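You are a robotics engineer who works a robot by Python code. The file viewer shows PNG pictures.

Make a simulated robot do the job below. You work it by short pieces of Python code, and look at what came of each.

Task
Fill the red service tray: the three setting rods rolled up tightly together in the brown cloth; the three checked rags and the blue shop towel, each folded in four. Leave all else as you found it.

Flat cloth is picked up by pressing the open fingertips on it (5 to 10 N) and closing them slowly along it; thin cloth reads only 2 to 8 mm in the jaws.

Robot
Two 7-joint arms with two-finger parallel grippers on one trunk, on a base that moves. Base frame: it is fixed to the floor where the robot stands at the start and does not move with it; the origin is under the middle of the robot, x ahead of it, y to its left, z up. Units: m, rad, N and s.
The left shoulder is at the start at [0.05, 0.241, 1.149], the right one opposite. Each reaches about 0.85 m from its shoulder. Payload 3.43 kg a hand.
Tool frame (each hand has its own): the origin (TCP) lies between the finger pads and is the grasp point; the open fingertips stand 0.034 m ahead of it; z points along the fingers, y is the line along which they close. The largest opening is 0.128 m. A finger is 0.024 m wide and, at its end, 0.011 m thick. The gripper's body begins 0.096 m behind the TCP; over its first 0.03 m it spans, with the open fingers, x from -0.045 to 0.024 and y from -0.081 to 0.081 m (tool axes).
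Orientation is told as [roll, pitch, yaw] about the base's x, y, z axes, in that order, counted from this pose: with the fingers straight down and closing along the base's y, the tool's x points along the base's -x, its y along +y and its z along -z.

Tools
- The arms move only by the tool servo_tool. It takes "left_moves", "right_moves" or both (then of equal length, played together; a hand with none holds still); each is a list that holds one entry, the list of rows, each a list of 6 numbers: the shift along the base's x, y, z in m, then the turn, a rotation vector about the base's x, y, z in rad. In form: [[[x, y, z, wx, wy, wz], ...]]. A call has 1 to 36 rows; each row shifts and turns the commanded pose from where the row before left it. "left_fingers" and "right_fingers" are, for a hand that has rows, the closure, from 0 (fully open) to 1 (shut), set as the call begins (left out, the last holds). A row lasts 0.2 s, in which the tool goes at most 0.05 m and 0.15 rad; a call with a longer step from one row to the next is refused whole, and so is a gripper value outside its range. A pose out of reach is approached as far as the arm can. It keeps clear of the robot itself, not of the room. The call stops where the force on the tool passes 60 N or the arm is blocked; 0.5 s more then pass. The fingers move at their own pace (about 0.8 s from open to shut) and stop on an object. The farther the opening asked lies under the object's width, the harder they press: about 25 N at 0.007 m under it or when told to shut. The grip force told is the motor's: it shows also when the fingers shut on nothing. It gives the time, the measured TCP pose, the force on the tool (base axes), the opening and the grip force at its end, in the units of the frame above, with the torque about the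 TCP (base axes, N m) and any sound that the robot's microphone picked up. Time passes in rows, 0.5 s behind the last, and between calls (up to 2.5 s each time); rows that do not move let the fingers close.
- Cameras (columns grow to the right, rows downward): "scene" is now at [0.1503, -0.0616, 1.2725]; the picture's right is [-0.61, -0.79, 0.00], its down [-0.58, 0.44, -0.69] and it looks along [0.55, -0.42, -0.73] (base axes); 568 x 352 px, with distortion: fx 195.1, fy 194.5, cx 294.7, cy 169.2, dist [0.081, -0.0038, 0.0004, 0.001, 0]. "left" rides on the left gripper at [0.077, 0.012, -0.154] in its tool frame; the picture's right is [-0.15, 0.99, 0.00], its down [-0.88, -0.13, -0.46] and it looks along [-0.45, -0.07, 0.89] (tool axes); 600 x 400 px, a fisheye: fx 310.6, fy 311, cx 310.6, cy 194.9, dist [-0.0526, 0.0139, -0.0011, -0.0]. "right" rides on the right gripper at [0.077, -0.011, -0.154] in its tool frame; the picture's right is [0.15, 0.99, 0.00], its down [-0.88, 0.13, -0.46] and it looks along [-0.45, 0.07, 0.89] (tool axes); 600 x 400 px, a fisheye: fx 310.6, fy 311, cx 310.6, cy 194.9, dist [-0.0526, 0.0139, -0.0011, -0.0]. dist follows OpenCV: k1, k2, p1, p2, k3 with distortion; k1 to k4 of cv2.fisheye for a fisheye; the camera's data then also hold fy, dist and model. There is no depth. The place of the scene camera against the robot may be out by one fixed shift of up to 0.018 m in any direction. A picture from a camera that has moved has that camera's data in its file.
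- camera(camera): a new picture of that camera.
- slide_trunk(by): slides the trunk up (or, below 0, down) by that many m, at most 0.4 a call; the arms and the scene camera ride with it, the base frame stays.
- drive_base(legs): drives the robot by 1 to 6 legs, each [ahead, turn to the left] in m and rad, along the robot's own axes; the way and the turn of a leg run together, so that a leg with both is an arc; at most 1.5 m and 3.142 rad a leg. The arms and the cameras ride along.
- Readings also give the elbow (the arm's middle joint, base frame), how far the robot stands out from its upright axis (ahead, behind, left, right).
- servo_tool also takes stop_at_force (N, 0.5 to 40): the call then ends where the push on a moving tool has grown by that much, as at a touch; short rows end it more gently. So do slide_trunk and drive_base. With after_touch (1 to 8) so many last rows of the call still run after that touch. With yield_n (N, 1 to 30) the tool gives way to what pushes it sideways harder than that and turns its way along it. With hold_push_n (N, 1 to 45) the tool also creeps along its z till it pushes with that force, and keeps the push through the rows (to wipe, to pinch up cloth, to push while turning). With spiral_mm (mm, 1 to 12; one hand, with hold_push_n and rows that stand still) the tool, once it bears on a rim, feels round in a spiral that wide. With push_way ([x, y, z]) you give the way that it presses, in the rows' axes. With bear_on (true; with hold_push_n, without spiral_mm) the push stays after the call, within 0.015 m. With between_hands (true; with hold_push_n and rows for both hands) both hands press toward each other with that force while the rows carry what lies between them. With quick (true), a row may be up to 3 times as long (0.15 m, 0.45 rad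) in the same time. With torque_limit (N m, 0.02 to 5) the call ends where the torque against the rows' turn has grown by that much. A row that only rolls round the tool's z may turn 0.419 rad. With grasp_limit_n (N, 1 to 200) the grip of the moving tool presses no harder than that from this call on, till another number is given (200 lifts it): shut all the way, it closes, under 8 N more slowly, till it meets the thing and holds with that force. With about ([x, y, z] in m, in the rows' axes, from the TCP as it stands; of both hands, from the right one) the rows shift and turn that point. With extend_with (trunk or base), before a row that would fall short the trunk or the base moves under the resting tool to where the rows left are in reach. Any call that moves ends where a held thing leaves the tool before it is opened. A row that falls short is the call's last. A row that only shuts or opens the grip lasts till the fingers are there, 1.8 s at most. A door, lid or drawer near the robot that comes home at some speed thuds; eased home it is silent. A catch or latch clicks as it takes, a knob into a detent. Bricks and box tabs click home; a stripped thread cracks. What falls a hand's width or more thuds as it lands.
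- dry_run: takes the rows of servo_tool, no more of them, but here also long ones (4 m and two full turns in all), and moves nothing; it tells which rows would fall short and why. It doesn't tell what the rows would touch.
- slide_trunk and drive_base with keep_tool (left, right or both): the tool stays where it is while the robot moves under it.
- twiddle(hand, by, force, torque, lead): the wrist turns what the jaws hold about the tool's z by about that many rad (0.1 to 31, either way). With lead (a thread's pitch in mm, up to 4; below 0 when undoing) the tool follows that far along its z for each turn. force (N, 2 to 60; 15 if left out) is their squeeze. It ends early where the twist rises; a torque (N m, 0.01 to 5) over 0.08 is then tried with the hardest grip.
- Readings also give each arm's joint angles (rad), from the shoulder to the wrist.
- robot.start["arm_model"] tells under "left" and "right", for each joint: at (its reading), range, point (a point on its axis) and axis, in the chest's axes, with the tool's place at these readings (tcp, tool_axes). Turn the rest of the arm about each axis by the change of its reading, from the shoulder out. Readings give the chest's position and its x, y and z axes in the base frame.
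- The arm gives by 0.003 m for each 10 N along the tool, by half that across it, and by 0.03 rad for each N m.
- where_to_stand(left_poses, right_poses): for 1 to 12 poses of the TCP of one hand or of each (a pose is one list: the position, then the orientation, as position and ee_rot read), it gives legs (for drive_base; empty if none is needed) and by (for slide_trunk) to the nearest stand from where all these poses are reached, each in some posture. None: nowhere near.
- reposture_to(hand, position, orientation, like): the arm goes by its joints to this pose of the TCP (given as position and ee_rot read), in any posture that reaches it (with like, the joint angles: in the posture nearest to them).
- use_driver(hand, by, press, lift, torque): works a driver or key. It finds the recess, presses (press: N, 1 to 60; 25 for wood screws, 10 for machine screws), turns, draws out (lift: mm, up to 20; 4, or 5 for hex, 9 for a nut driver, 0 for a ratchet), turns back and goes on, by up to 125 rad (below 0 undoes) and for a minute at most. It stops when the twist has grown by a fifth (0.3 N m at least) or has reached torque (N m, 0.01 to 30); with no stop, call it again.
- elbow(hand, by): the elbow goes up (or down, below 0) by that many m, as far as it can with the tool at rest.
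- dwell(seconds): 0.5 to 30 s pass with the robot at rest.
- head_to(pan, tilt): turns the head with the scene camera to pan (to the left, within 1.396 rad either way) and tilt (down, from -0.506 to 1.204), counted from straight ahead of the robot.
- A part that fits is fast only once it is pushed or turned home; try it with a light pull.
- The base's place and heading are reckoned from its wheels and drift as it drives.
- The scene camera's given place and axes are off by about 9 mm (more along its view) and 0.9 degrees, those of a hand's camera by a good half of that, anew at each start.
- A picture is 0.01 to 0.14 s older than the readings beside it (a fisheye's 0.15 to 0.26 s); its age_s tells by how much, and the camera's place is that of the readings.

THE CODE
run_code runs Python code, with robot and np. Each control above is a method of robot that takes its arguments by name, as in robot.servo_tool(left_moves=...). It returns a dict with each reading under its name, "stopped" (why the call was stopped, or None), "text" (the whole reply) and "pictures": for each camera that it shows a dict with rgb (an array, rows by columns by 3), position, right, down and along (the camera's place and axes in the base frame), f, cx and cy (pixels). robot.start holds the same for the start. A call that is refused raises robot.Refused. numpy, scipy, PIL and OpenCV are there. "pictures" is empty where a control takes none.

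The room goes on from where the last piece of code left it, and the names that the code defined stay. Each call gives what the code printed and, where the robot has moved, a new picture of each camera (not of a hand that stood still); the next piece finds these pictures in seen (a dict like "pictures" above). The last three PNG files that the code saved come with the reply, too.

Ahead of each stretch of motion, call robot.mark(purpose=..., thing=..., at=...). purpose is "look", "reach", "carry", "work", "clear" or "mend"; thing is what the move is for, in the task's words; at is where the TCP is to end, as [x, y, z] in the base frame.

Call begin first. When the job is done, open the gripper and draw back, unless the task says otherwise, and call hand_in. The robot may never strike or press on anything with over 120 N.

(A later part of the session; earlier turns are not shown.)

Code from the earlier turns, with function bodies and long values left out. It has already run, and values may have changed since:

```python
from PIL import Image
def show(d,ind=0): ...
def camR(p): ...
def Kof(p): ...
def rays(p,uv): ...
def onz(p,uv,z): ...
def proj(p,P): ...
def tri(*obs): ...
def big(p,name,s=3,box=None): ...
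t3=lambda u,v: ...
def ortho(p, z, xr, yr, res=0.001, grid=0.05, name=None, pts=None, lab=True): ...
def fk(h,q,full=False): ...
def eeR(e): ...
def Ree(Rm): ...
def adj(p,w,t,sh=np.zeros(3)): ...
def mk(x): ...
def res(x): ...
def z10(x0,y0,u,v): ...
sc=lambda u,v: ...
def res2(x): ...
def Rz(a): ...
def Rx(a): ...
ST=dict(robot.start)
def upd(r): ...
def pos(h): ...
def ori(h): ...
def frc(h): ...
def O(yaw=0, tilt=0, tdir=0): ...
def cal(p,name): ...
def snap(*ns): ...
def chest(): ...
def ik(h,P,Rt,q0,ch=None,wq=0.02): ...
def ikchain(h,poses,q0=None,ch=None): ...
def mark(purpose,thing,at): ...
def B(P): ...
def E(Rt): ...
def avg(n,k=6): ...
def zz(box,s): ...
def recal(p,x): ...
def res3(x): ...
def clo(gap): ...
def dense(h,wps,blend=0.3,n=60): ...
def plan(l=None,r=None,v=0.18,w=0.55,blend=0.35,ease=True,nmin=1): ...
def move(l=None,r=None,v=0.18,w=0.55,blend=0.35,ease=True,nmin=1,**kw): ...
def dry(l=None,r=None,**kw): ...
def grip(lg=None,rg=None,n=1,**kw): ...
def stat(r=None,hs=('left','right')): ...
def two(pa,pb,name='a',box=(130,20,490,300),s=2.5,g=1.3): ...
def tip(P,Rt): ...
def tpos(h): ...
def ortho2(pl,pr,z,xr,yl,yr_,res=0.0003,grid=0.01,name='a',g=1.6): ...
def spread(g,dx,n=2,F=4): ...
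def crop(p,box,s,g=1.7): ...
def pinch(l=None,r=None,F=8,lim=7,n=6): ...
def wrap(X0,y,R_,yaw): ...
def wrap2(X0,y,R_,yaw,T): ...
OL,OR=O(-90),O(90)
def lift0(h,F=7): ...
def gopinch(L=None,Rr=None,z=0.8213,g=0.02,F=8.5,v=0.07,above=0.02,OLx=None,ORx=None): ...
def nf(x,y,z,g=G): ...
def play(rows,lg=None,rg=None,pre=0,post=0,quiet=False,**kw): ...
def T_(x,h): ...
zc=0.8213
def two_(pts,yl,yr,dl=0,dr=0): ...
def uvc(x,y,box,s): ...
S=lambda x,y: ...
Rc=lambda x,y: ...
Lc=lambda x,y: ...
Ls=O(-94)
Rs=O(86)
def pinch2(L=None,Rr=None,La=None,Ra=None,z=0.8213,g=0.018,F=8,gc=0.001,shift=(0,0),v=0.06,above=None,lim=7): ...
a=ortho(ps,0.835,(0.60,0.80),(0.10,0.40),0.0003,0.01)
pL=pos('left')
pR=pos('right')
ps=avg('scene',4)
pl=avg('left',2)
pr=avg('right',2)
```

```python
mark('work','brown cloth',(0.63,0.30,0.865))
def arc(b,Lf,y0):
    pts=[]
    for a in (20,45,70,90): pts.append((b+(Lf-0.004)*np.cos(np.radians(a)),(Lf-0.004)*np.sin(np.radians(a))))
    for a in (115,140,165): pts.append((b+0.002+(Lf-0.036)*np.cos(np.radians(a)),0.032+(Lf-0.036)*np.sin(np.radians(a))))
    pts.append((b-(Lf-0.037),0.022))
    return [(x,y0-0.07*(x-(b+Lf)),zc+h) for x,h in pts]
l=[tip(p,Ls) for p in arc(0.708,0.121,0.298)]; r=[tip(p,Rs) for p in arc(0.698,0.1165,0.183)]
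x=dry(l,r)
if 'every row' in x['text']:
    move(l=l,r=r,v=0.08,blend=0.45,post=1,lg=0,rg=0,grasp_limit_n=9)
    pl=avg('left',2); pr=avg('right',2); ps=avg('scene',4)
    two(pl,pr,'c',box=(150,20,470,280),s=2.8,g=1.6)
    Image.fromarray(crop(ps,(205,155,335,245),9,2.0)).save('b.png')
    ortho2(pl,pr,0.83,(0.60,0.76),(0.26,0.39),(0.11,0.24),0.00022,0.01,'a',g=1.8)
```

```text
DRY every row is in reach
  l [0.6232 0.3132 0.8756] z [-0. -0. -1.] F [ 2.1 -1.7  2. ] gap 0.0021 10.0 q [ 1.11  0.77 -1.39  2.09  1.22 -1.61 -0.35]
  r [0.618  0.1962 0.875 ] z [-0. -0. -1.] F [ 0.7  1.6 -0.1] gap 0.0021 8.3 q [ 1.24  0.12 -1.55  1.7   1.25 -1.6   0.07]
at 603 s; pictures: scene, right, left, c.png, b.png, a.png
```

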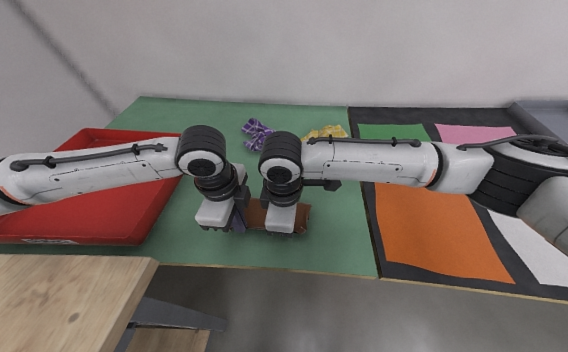

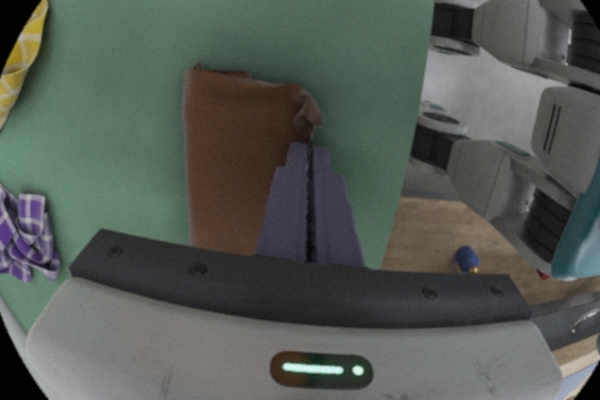

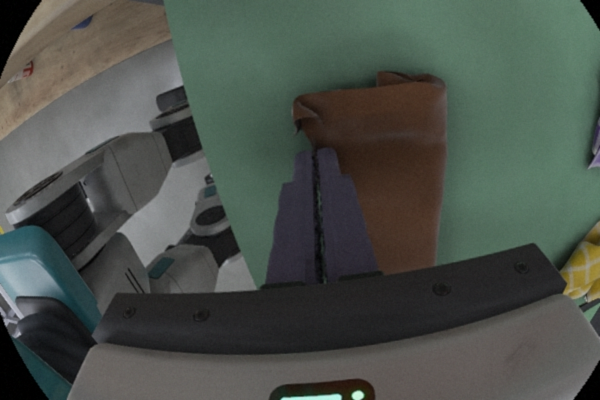

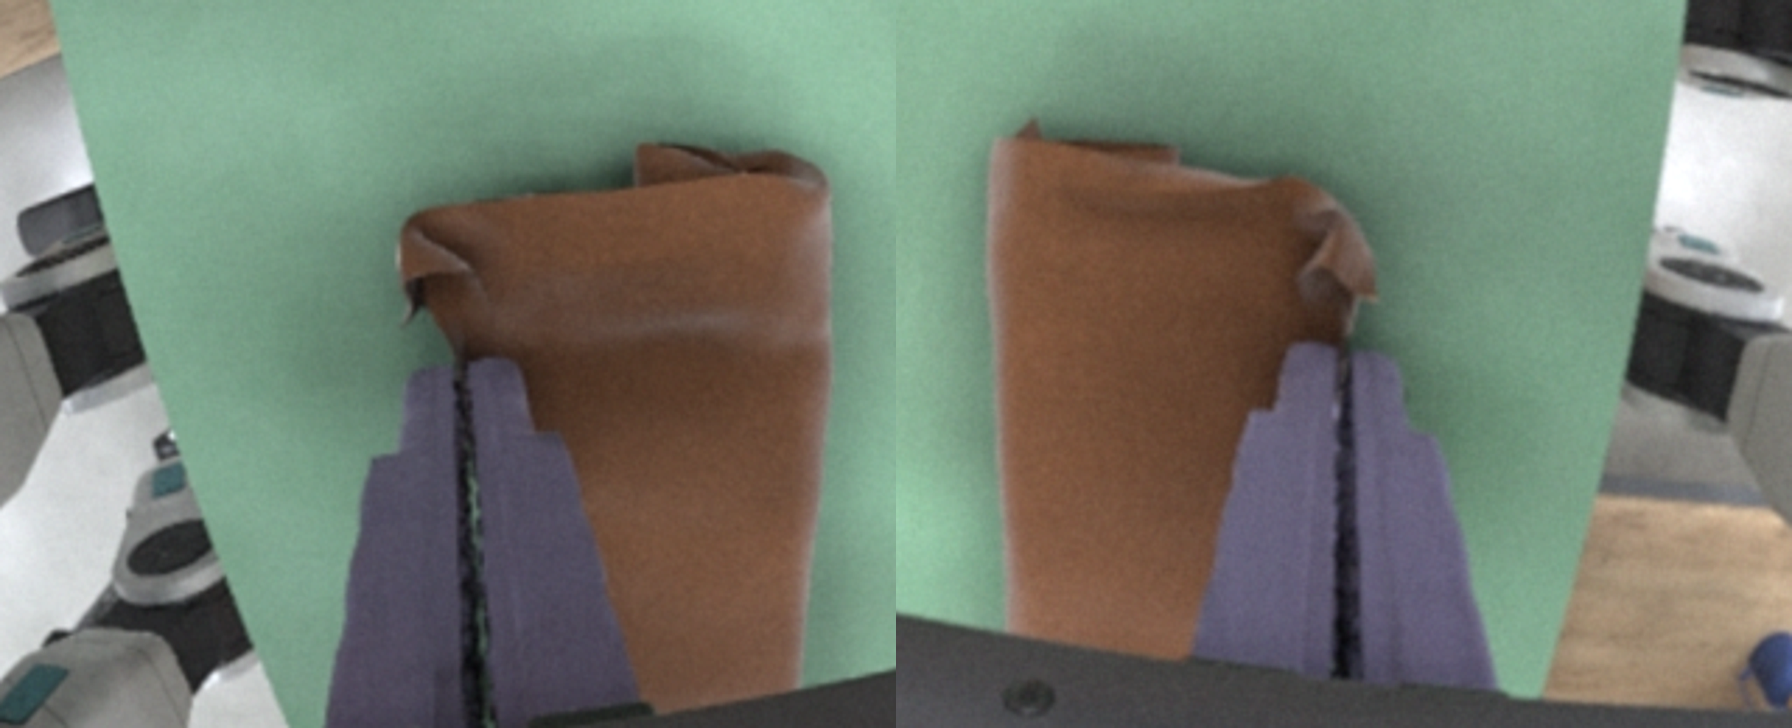

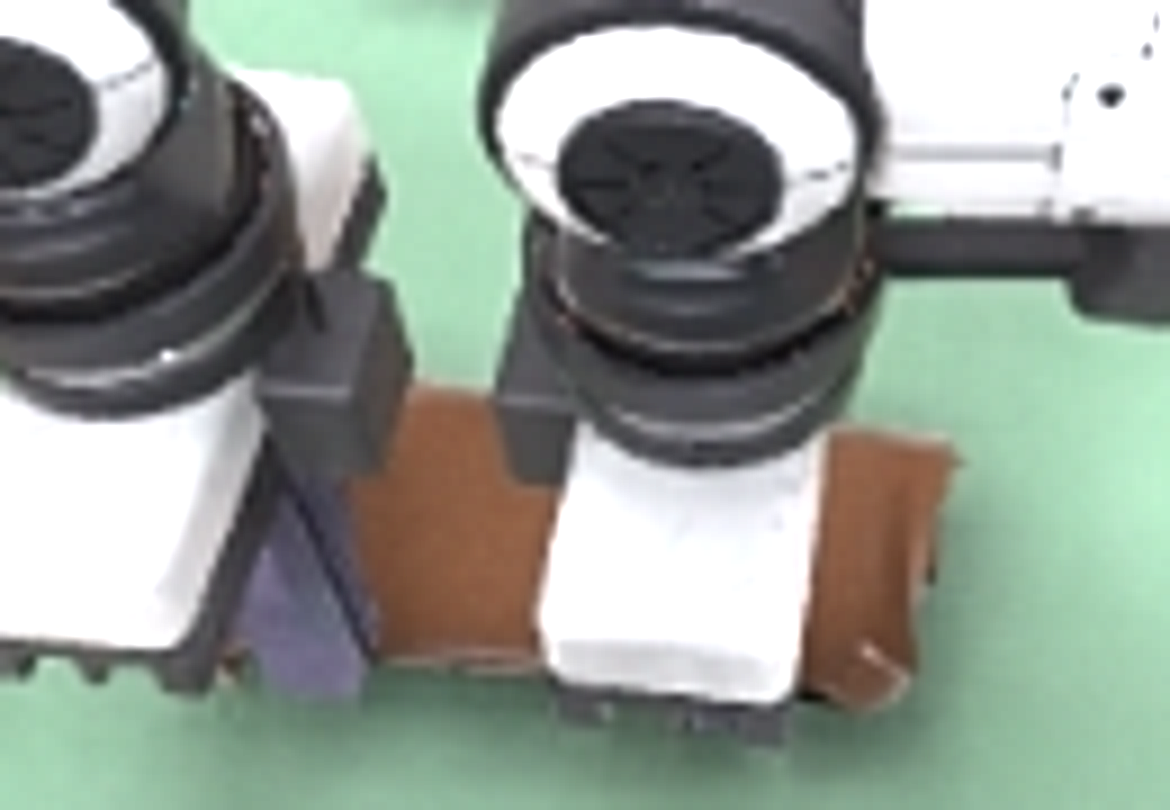

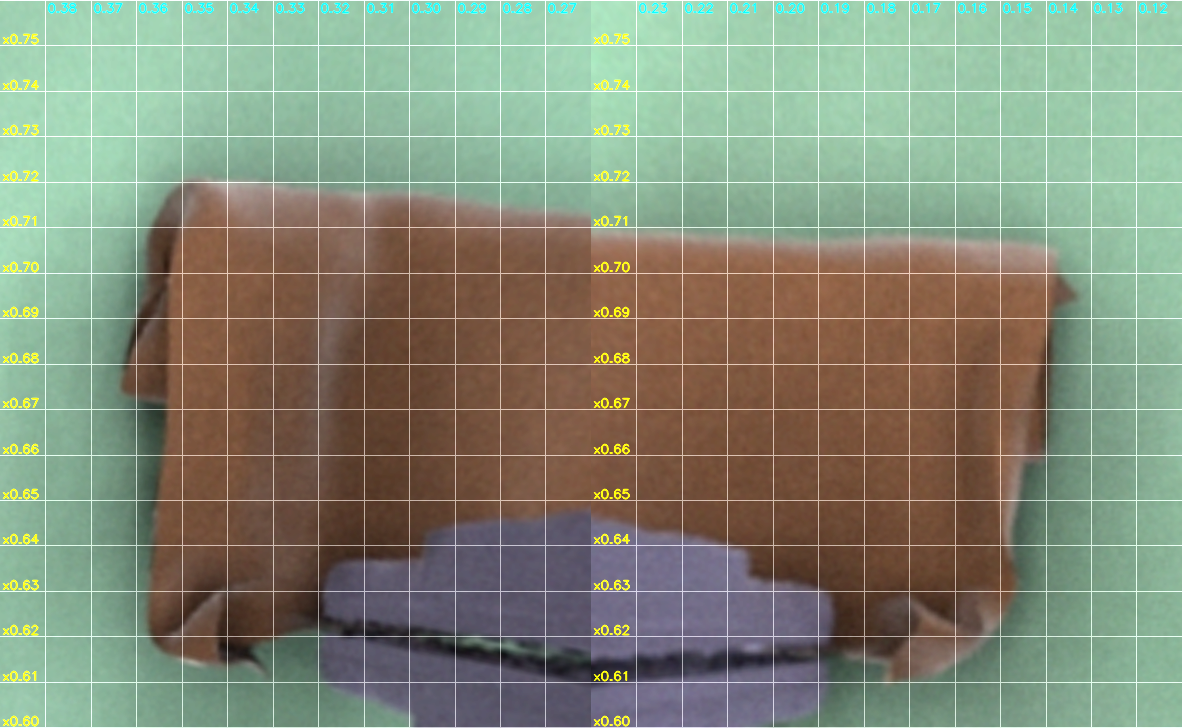

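```python
move(l=[tip((0.626,0.3125,zc+0.011),Ls),tip((0.631,0.312,zc+0.003),Ls)],r=[tip((0.621,0.196,zc+0.011),Rs),tip((0.626,0.196,zc+0.003),Rs)],v=0.04,blend=0.4,quiet=True)
grip(lg=0.012,rg=0.012,n=3,quiet=True,grasp_limit_n=14)
mark('reach','rods rolled in the brown cloth',(0.687,0.25,0.91))
move(l=[tip((0.621,0.313,zc+0.008),Ls),tip((0.62,0.31,0.87),Ls),tip((0.67,0.265,0.888),Ls),tip((0.686,0.25,0.882),Ls)],r=[tip((0.616,0.196,zc+0.008),Rs),tip((0.615,0.17,0.87),Rs),tip((0.65,0.09,0.90),Rs),tip((0.68,0.075,0.90),Rs)],v=0.11,blend=0.35,post=2)
pl=avg('left',4); pr=avg('right',3); ps=avg('scene',6)
two(pl,pr,'c',box=(100,0,520,290),s=2.2,g=1.6)
Image.fromarray(crop(ps,(205,165,335,255),9,2.0)).save('b.png')
a=ortho(pl,0.835,(0.59,0.75),(0.11,0.38),0.00025,0.01); Image.fromarray(np.clip(a*1.8,0,255).astype(np.uint8)).save('a.png')
```

```text
l [0.686  0.2493 0.9164] z [ 0.    0.01 -1.  ] F [-0.4  0.8  0.5] gap 0.012 0.0 q [ 1.24  0.5  -1.36  1.81  1.3  -1.69 -0.37]
  r [0.6797 0.0754 0.9338] z [-0.  0. -1.] F [-0.5  1.4  0.4] gap 0.0122 0.0 q [ 1.33  0.46 -1.41  1.81  1.38 -1.67 -0.19]
at 609 s; pictures: scene, right, left, c.png, b.png, a.png
```

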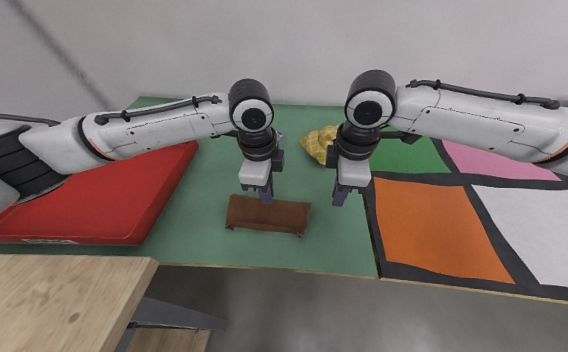

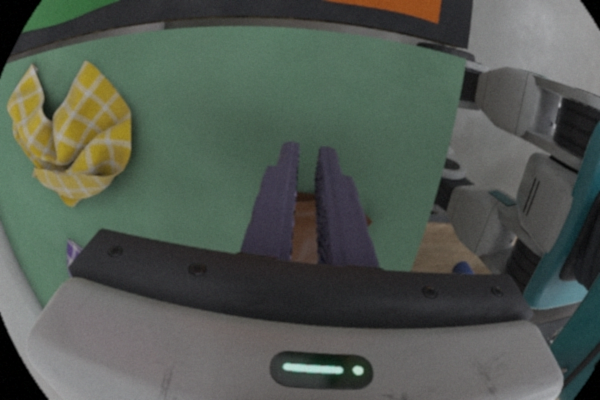

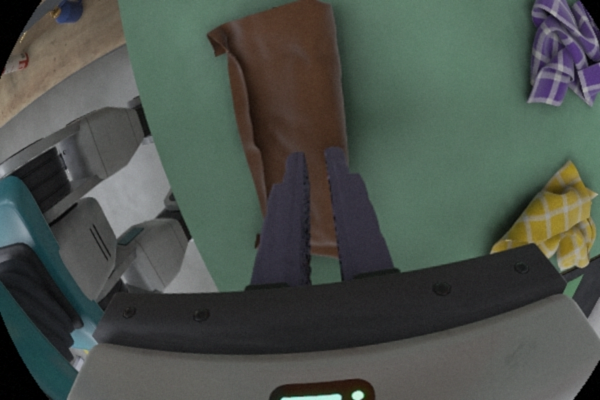

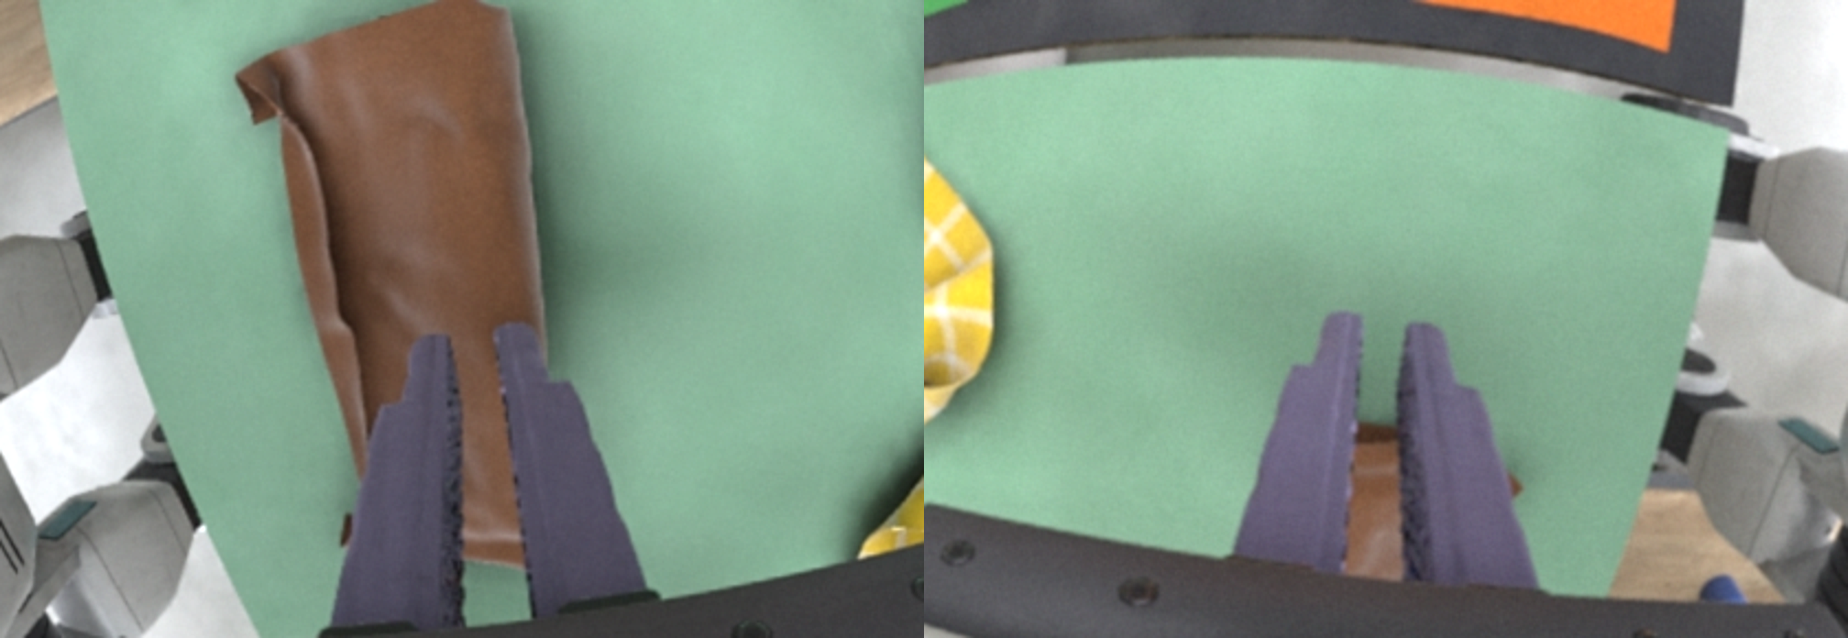

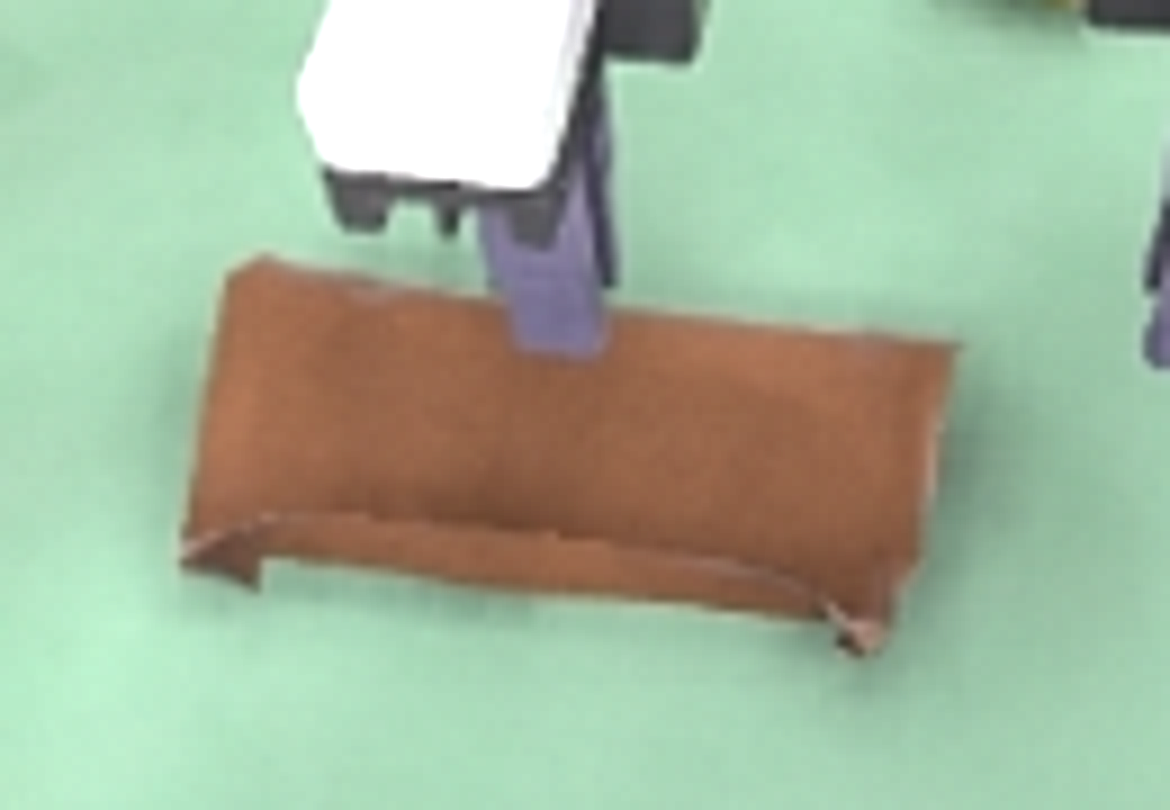

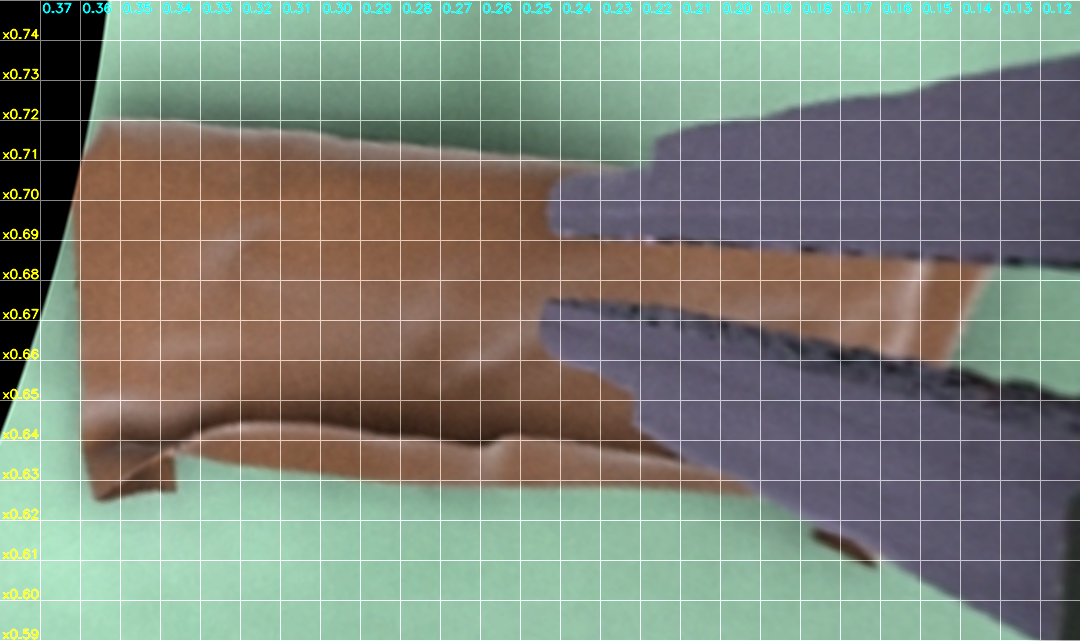

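```python
Lg=O(-94.5)
route=[tip((0.691,0.255,0.885),Lg),tip((0.71,0.36,0.93),O(-93)),tip((0.755,0.66,0.93),OL),tip((0.775,0.70,0.895),OL)]
sweep=[tip((0.765,0.70,0.872),OL),tip((0.738,0.70,0.855),OL),tip((0.70,0.70,0.843),OL),tip((0.66,0.70,0.8385),OL),tip((0.643,0.70,0.8305),OL)]
x=dry(route+sweep)
if 'every row' in x['text']:
    mark('reach','rods rolled in the brown cloth',(0.689,0.249,0.858))
    move(l=[tip((0.689,0.249,0.862),Lg),tip((0.689,0.249,0.8243),Lg)],v=0.06,blend=0.3,lg=0.05,pre=1)
    pl=snap('left'); Image.fromarray(crop(pl,(170,0,450,300),3.5,1.7)).save('a.png')
```

```text
DRY every row is in reach
  l [0.6897 0.2486 0.8582] z [-0. -0. -1.] F [ 0.1 -1.4  0.9] gap 0.0499 0.0 q [ 1.15  0.49 -1.41  1.74  1.21 -1.59 -0.43]
at 611 s; pictures: scene, left, a.png
```

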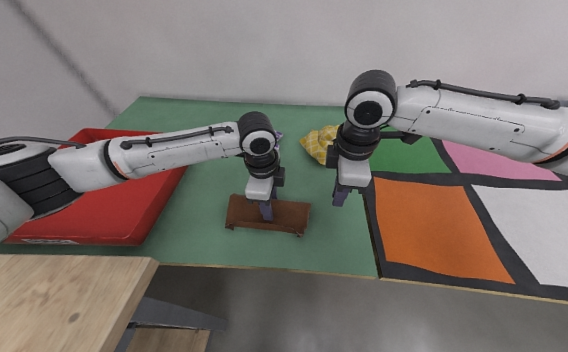

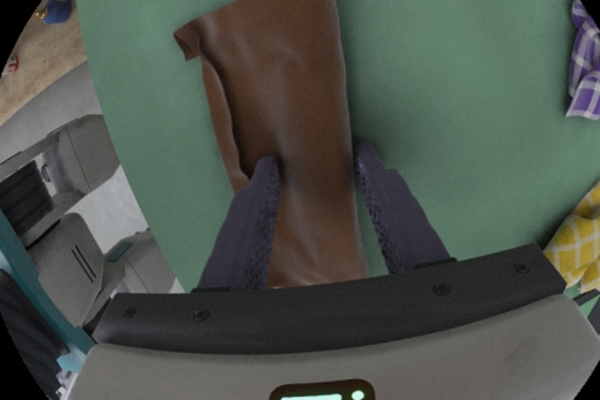

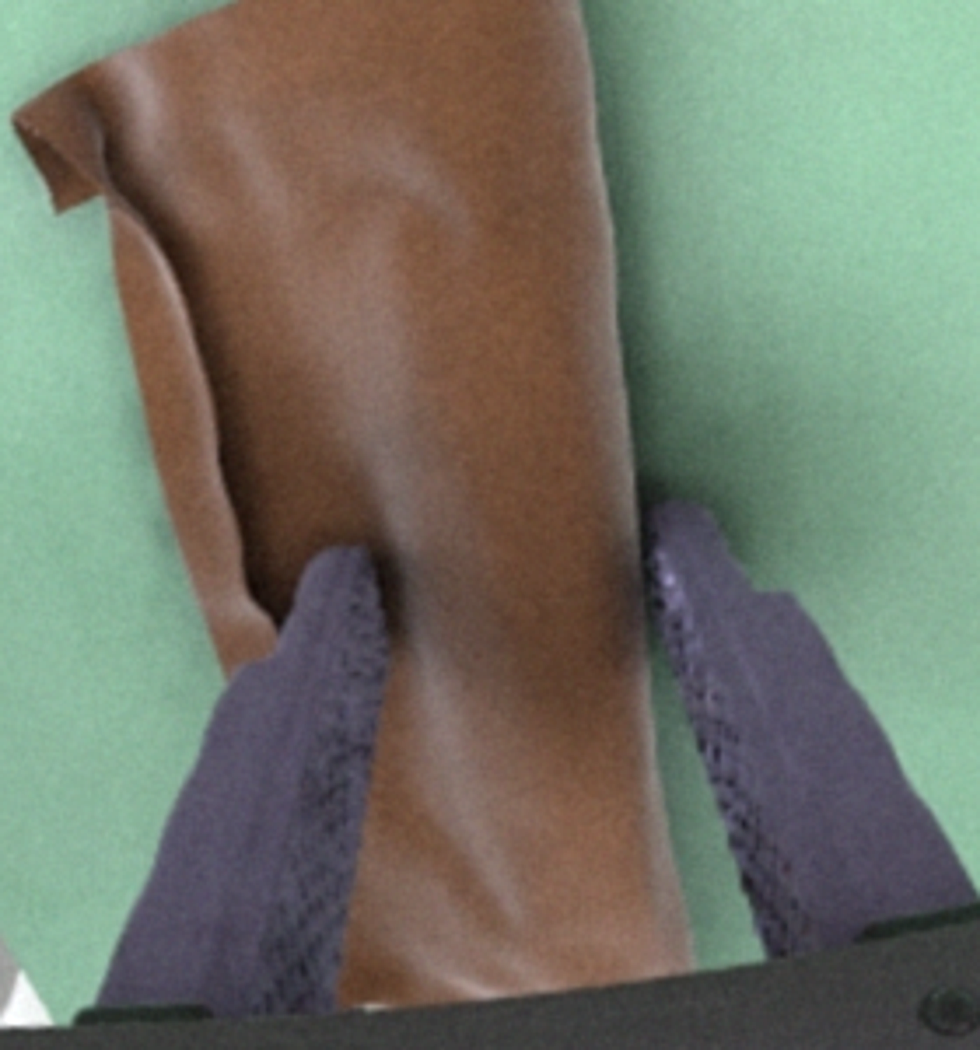

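```python
mark('carry','rods rolled in the brown cloth',(0.643,0.70,0.865))
upd(robot.head_to(pan=0.65,tilt=0.8))
grip(lg=0,n=5,grasp_limit_n=7)
grip(lg=0,n=2,grasp_limit_n=200)
g=ST['left_finger_gap']
if 0.026<g<0.04:
    move(l=route,v=0.22,blend=0.4)
    ps1=snap('scene'); pl1=snap('left')
    if ST['left_finger_gap']>0.02:
        move(l=sweep,v=0.1,blend=0.45,post=1)
    ps=avg('scene',3); pl=avg('left',2)
    two(pl1,pl,'c',box=(130,0,490,300),s=2.5,g=1.5)
    two(ps1,ps,'b',box=(170,110,370,270),s=4.5,g=1.7)
```

```text
l [0.6895 0.2488 0.8589] z [-0. -0. -1.] F [ 0.9 -0.9  1.3] gap 0.0308 6.6 q [ 1.15  0.5  -1.41  1.74  1.21 -1.59 -0.43]
  l [0.6886 0.2491 0.8577] z [ 0. -0. -1.] F [ 0.1 -1.5  2.3] gap 0.0281 23.2 q [ 1.15  0.5  -1.41  1.75  1.19 -1.58 -0.42]
  l [0.7748 0.701  0.9284] z [-0.   -0.01 -1.  ] F [-0.7 -0.2 -4.3] gap 0.0288 24.8 q [ 1.27  1.04 -1.19  0.96  1.38 -1.58 -1.68]
STOPPED stopped in row 6 (left hand): the force on the tool passed its limit at 77 N (the readings are from after the stop); the commanded pose is now the measured one
  | stops so far: 1, the hardest at 77 N / stopped in row 6 (left hand): the force on the tool passed its limit at 77 N (the readings are from after the stop); the commanded pose is now the measured one
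  l [0.7247 0.7019 0.8837] z [-0.01  0.   -1.  ] F [ 3.9 -0.1 -1.6] gap 0.029 25.9 q [ 1.14  1.2  -1.25  1.2   1.46 -1.45 -1.58]
at 622 s; hardest force stop 77 N; pictures: scene, left, c.png, b.png
```

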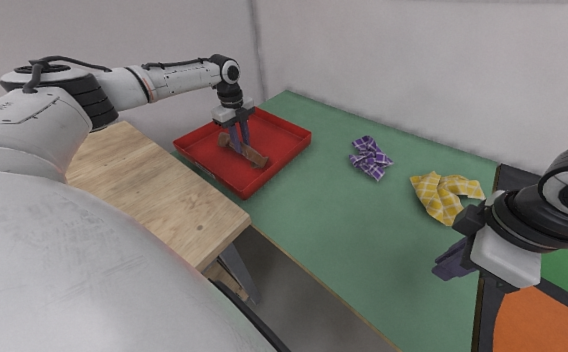

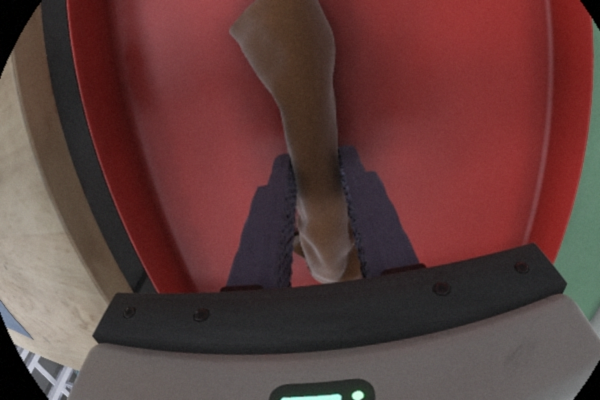

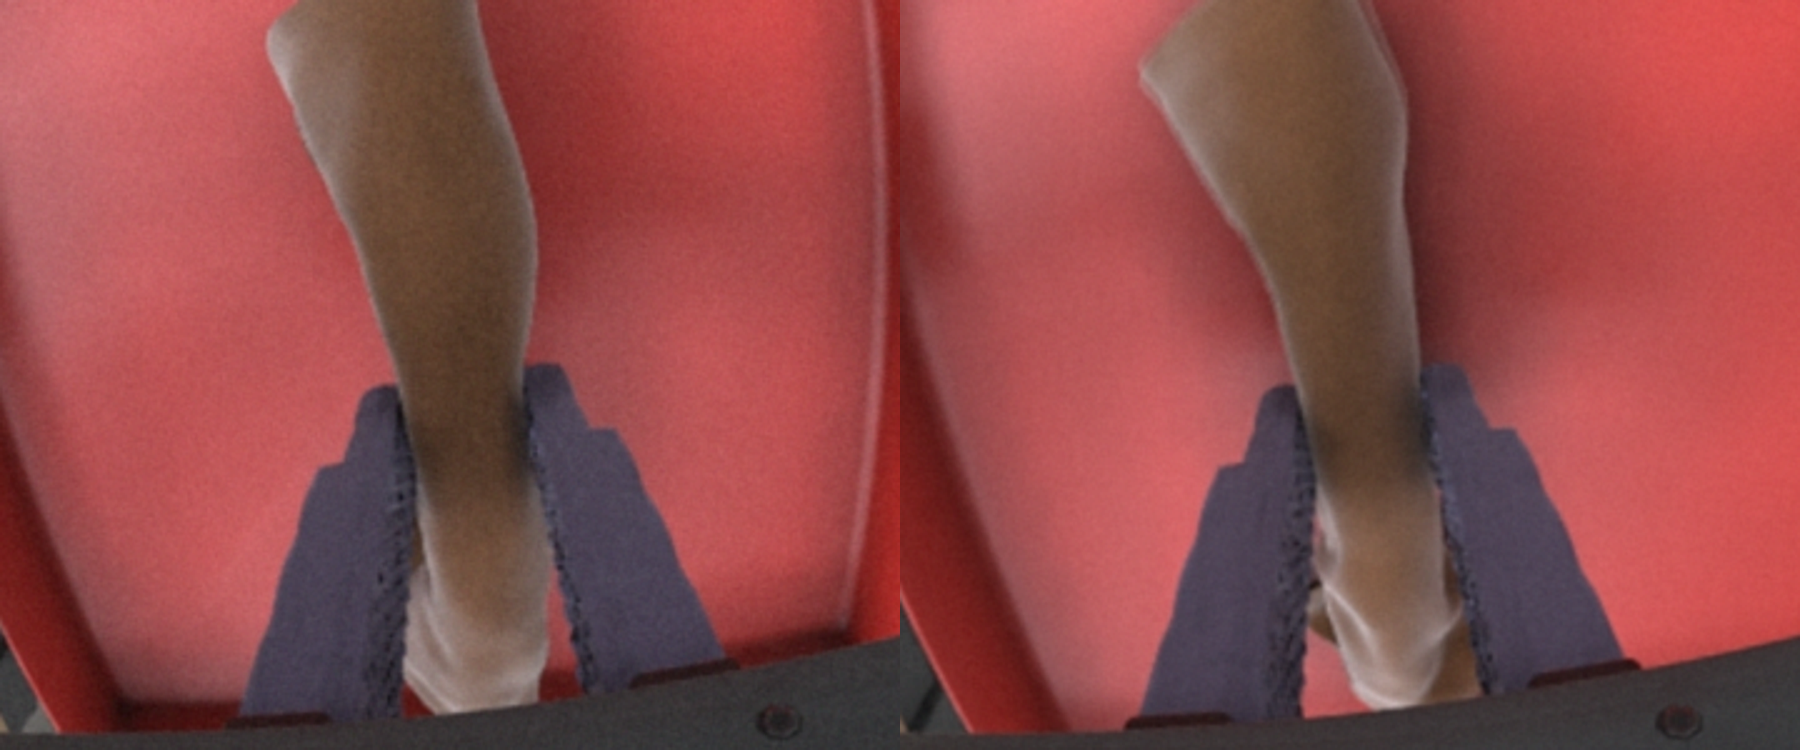

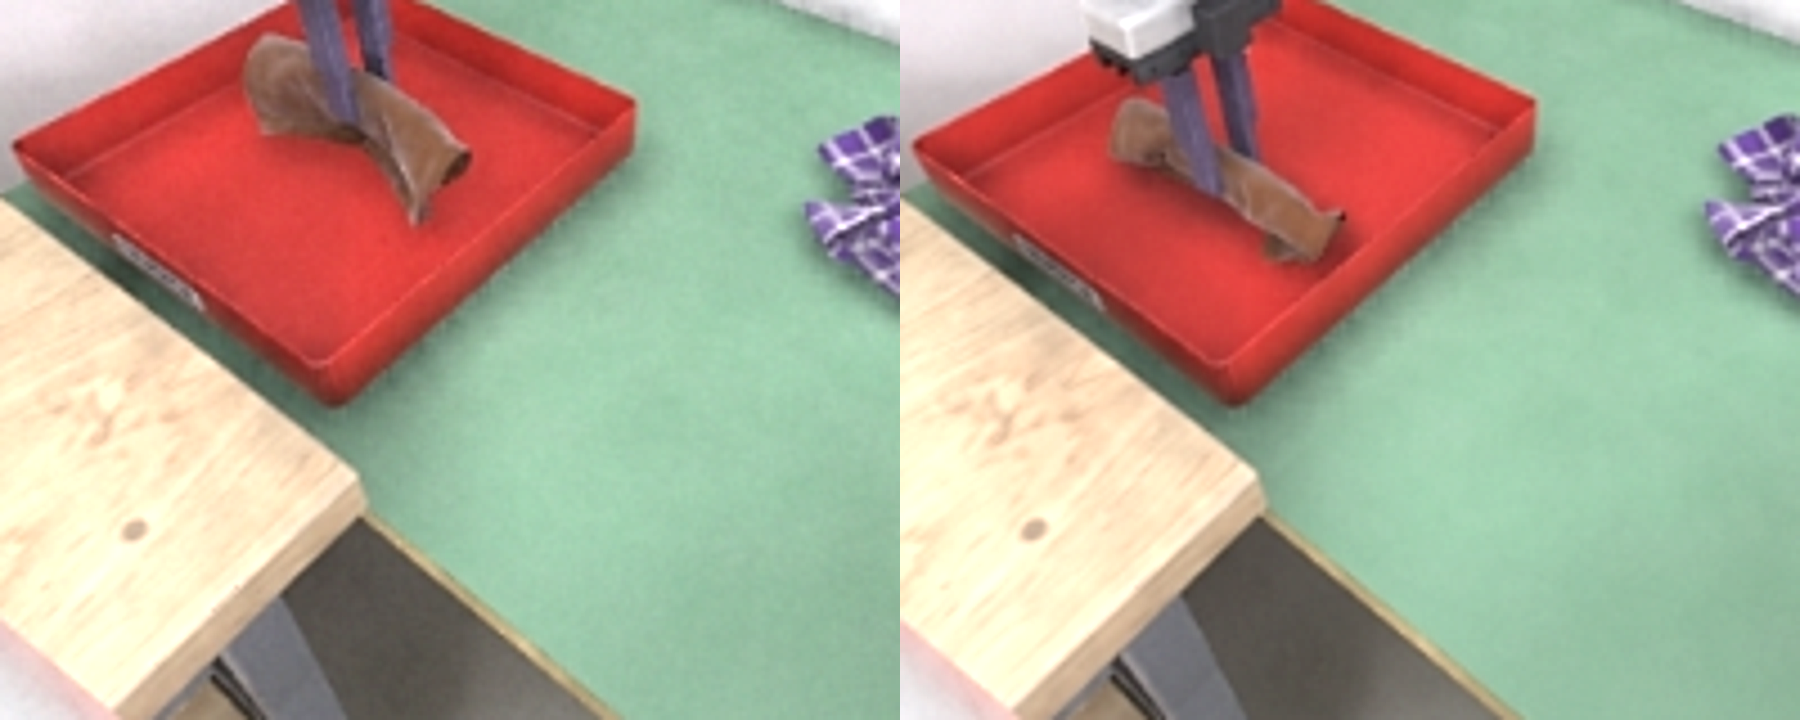

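```python
ps=avg('scene',10); pl=avg('left',5)
print(ST['text'])
Image.fromarray(crop(ps,(200,110,300,190),12,1.8)).save('a.png')
big(ps,'b',2.5)
big(pl,'c',2)
```

```text
taken
at 626 s; pictures: a.png, b.png, c.png
```

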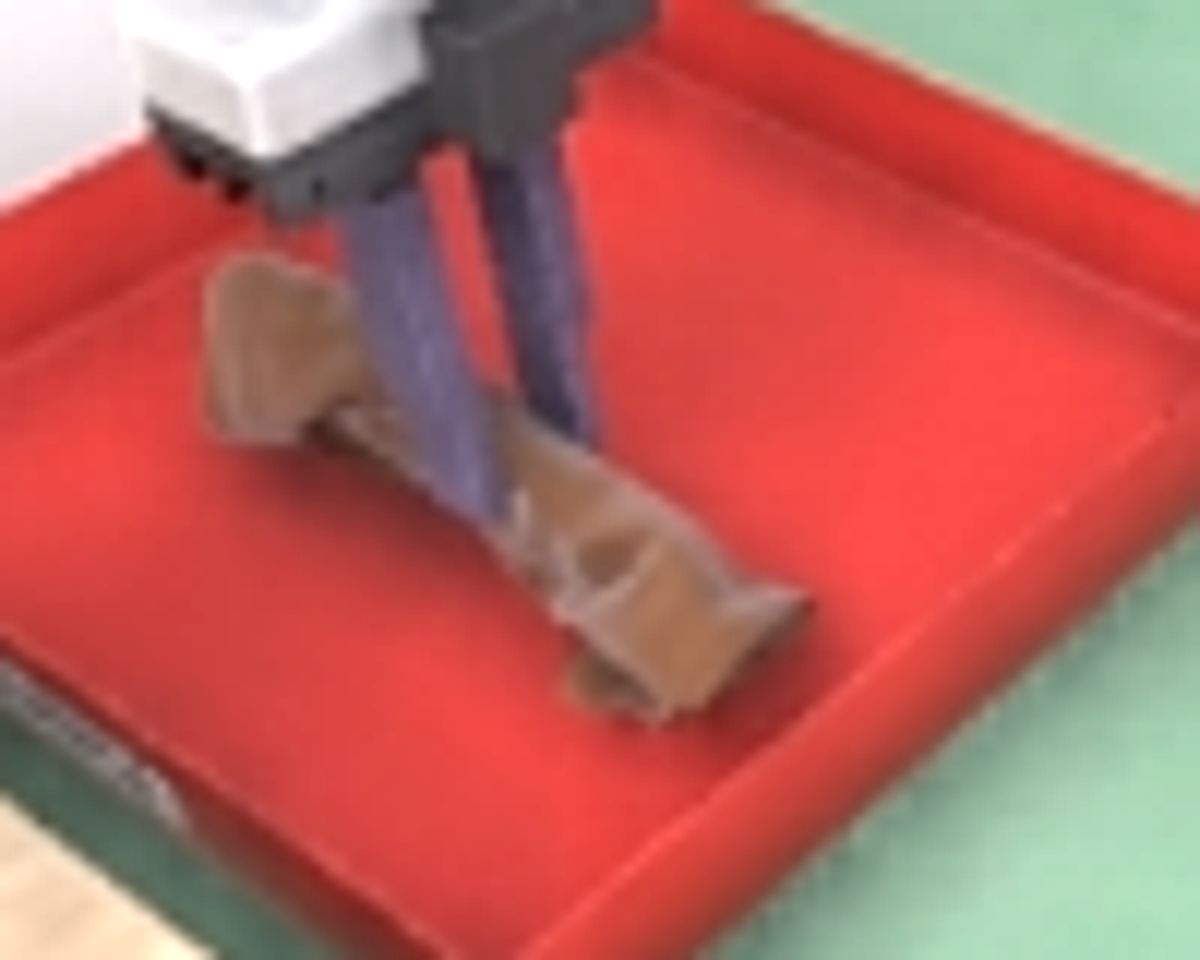

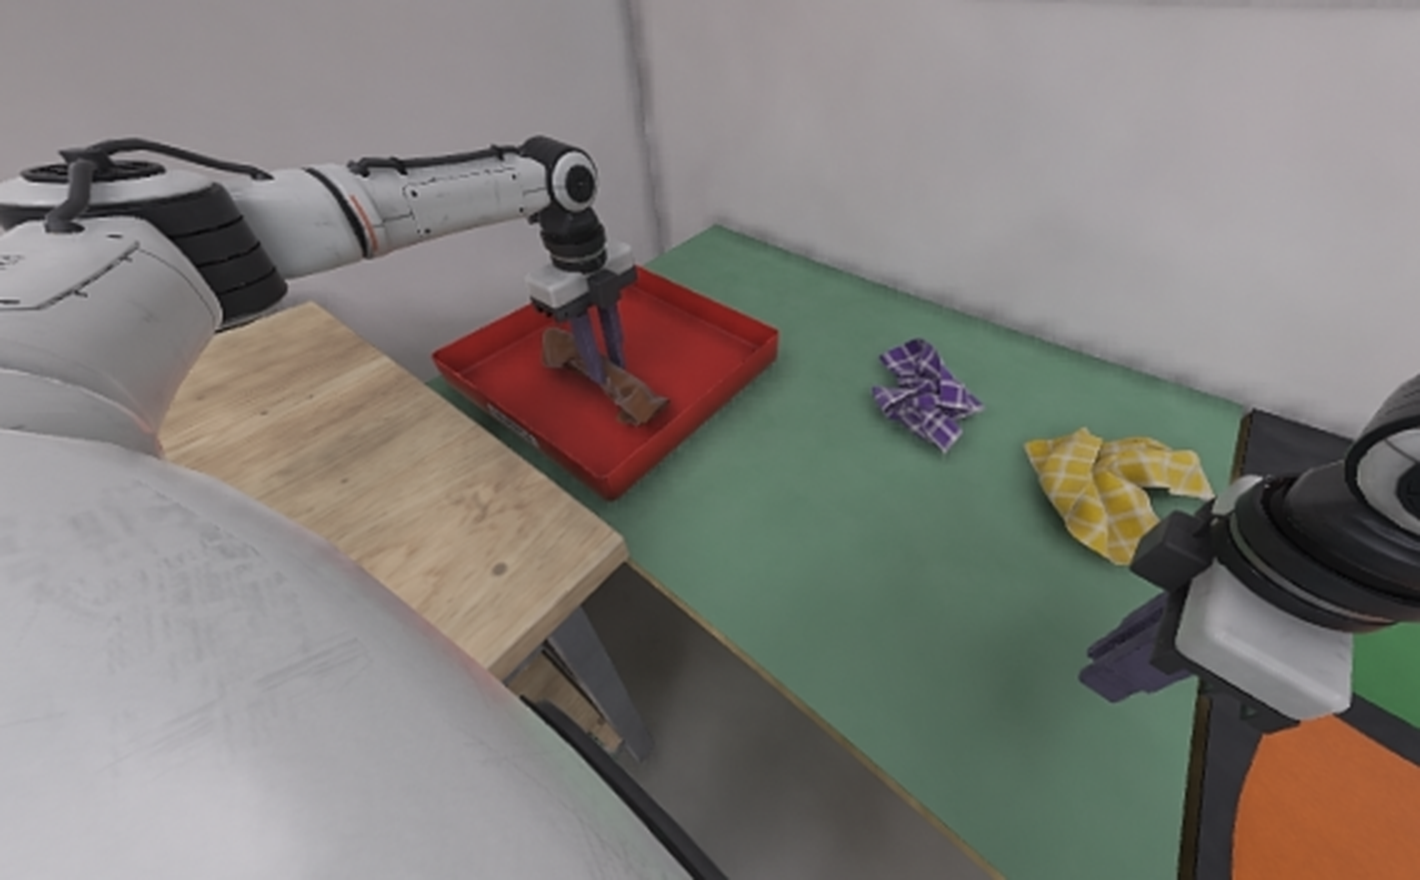

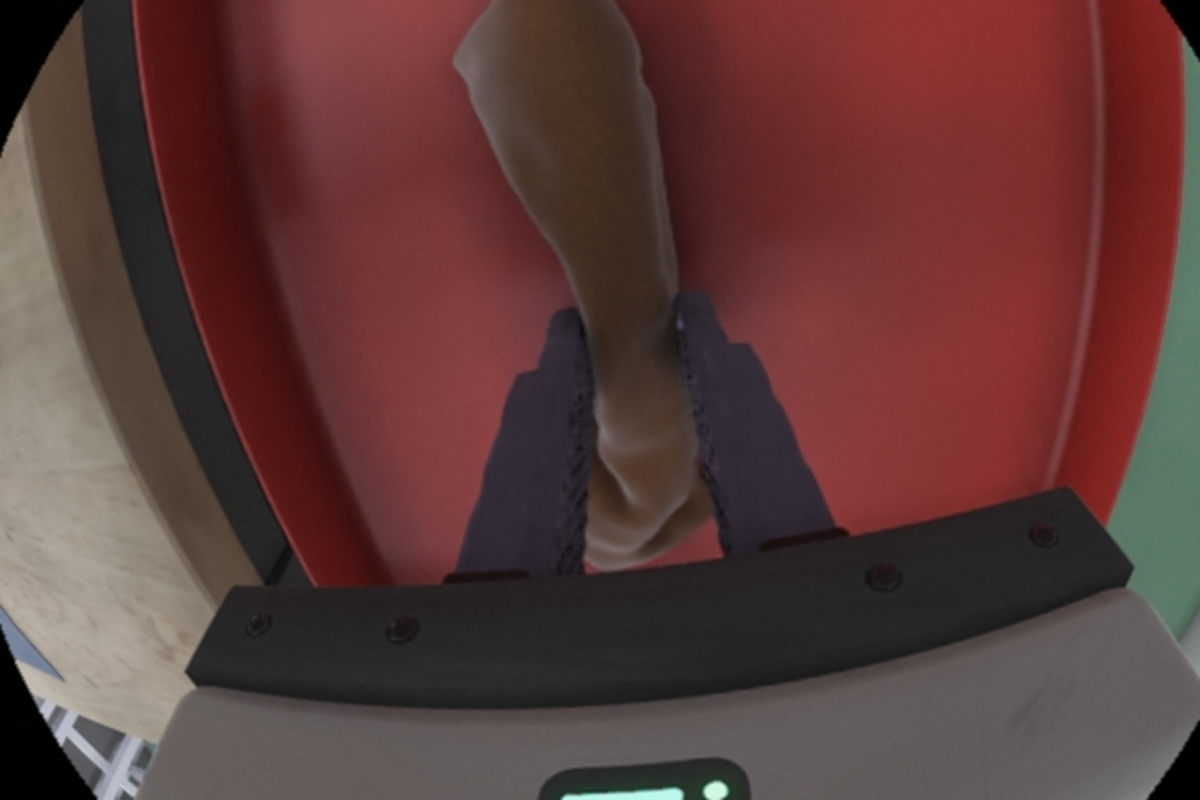

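```python
r=move(l=[tip((0.70,0.70,0.8425),OL),tip((0.665,0.70,0.8375),OL),tip((0.645,0.70,0.8305),OL)],v=0.07,blend=0.45,lg=0,grasp_limit_n=18)
if not r.get('stopped'):
    mark('clear','rods rolled in the brown cloth',(0.66,0.66,0.96))
    grip(lg=0.044,n=2)
    move(l=[tip((0.647,0.70,0.885),OL),tip((0.67,0.675,0.925),OL)],v=0.1,blend=0.3,post=2)
ps=avg('scene',6); pl=avg('left',4)
Image.fromarray(crop(ps,(175,110,295,200),10,1.8)).save('a.png')
big(pl,'c',2)
```

```text
| stops so far: 1, the hardest at 77 N
  l [0.651  0.6987 0.8772] z [ 0.03  0.   -1.  ] F [ 5.6  0.5 17.8] gap 0.0173 17.0 q [ 0.99  1.48 -1.25  1.56  1.52 -1.28 -1.48]
  | stops so far: 1, the hardest at 77 N
  l [0.6518 0.6998 0.8777] z [ 0.03  0.   -1.  ] F [ 1.3 -2.6  0.6] gap 0.0439 0.1 q [ 1.    1.48 -1.25  1.56  1.52 -1.29 -1.48]
  | stops so far: 1, the hardest at 77 N
  l [0.6644 0.6736 0.9478] z [-0.02  0.01 -1.  ] F [0.7 1.  0.2] gap 0.0439 0.1 q [ 1.12  1.43 -1.14  1.59  1.51 -1.58 -1.42]
at 634 s; pictures: scene, left, a.png, c.png
```

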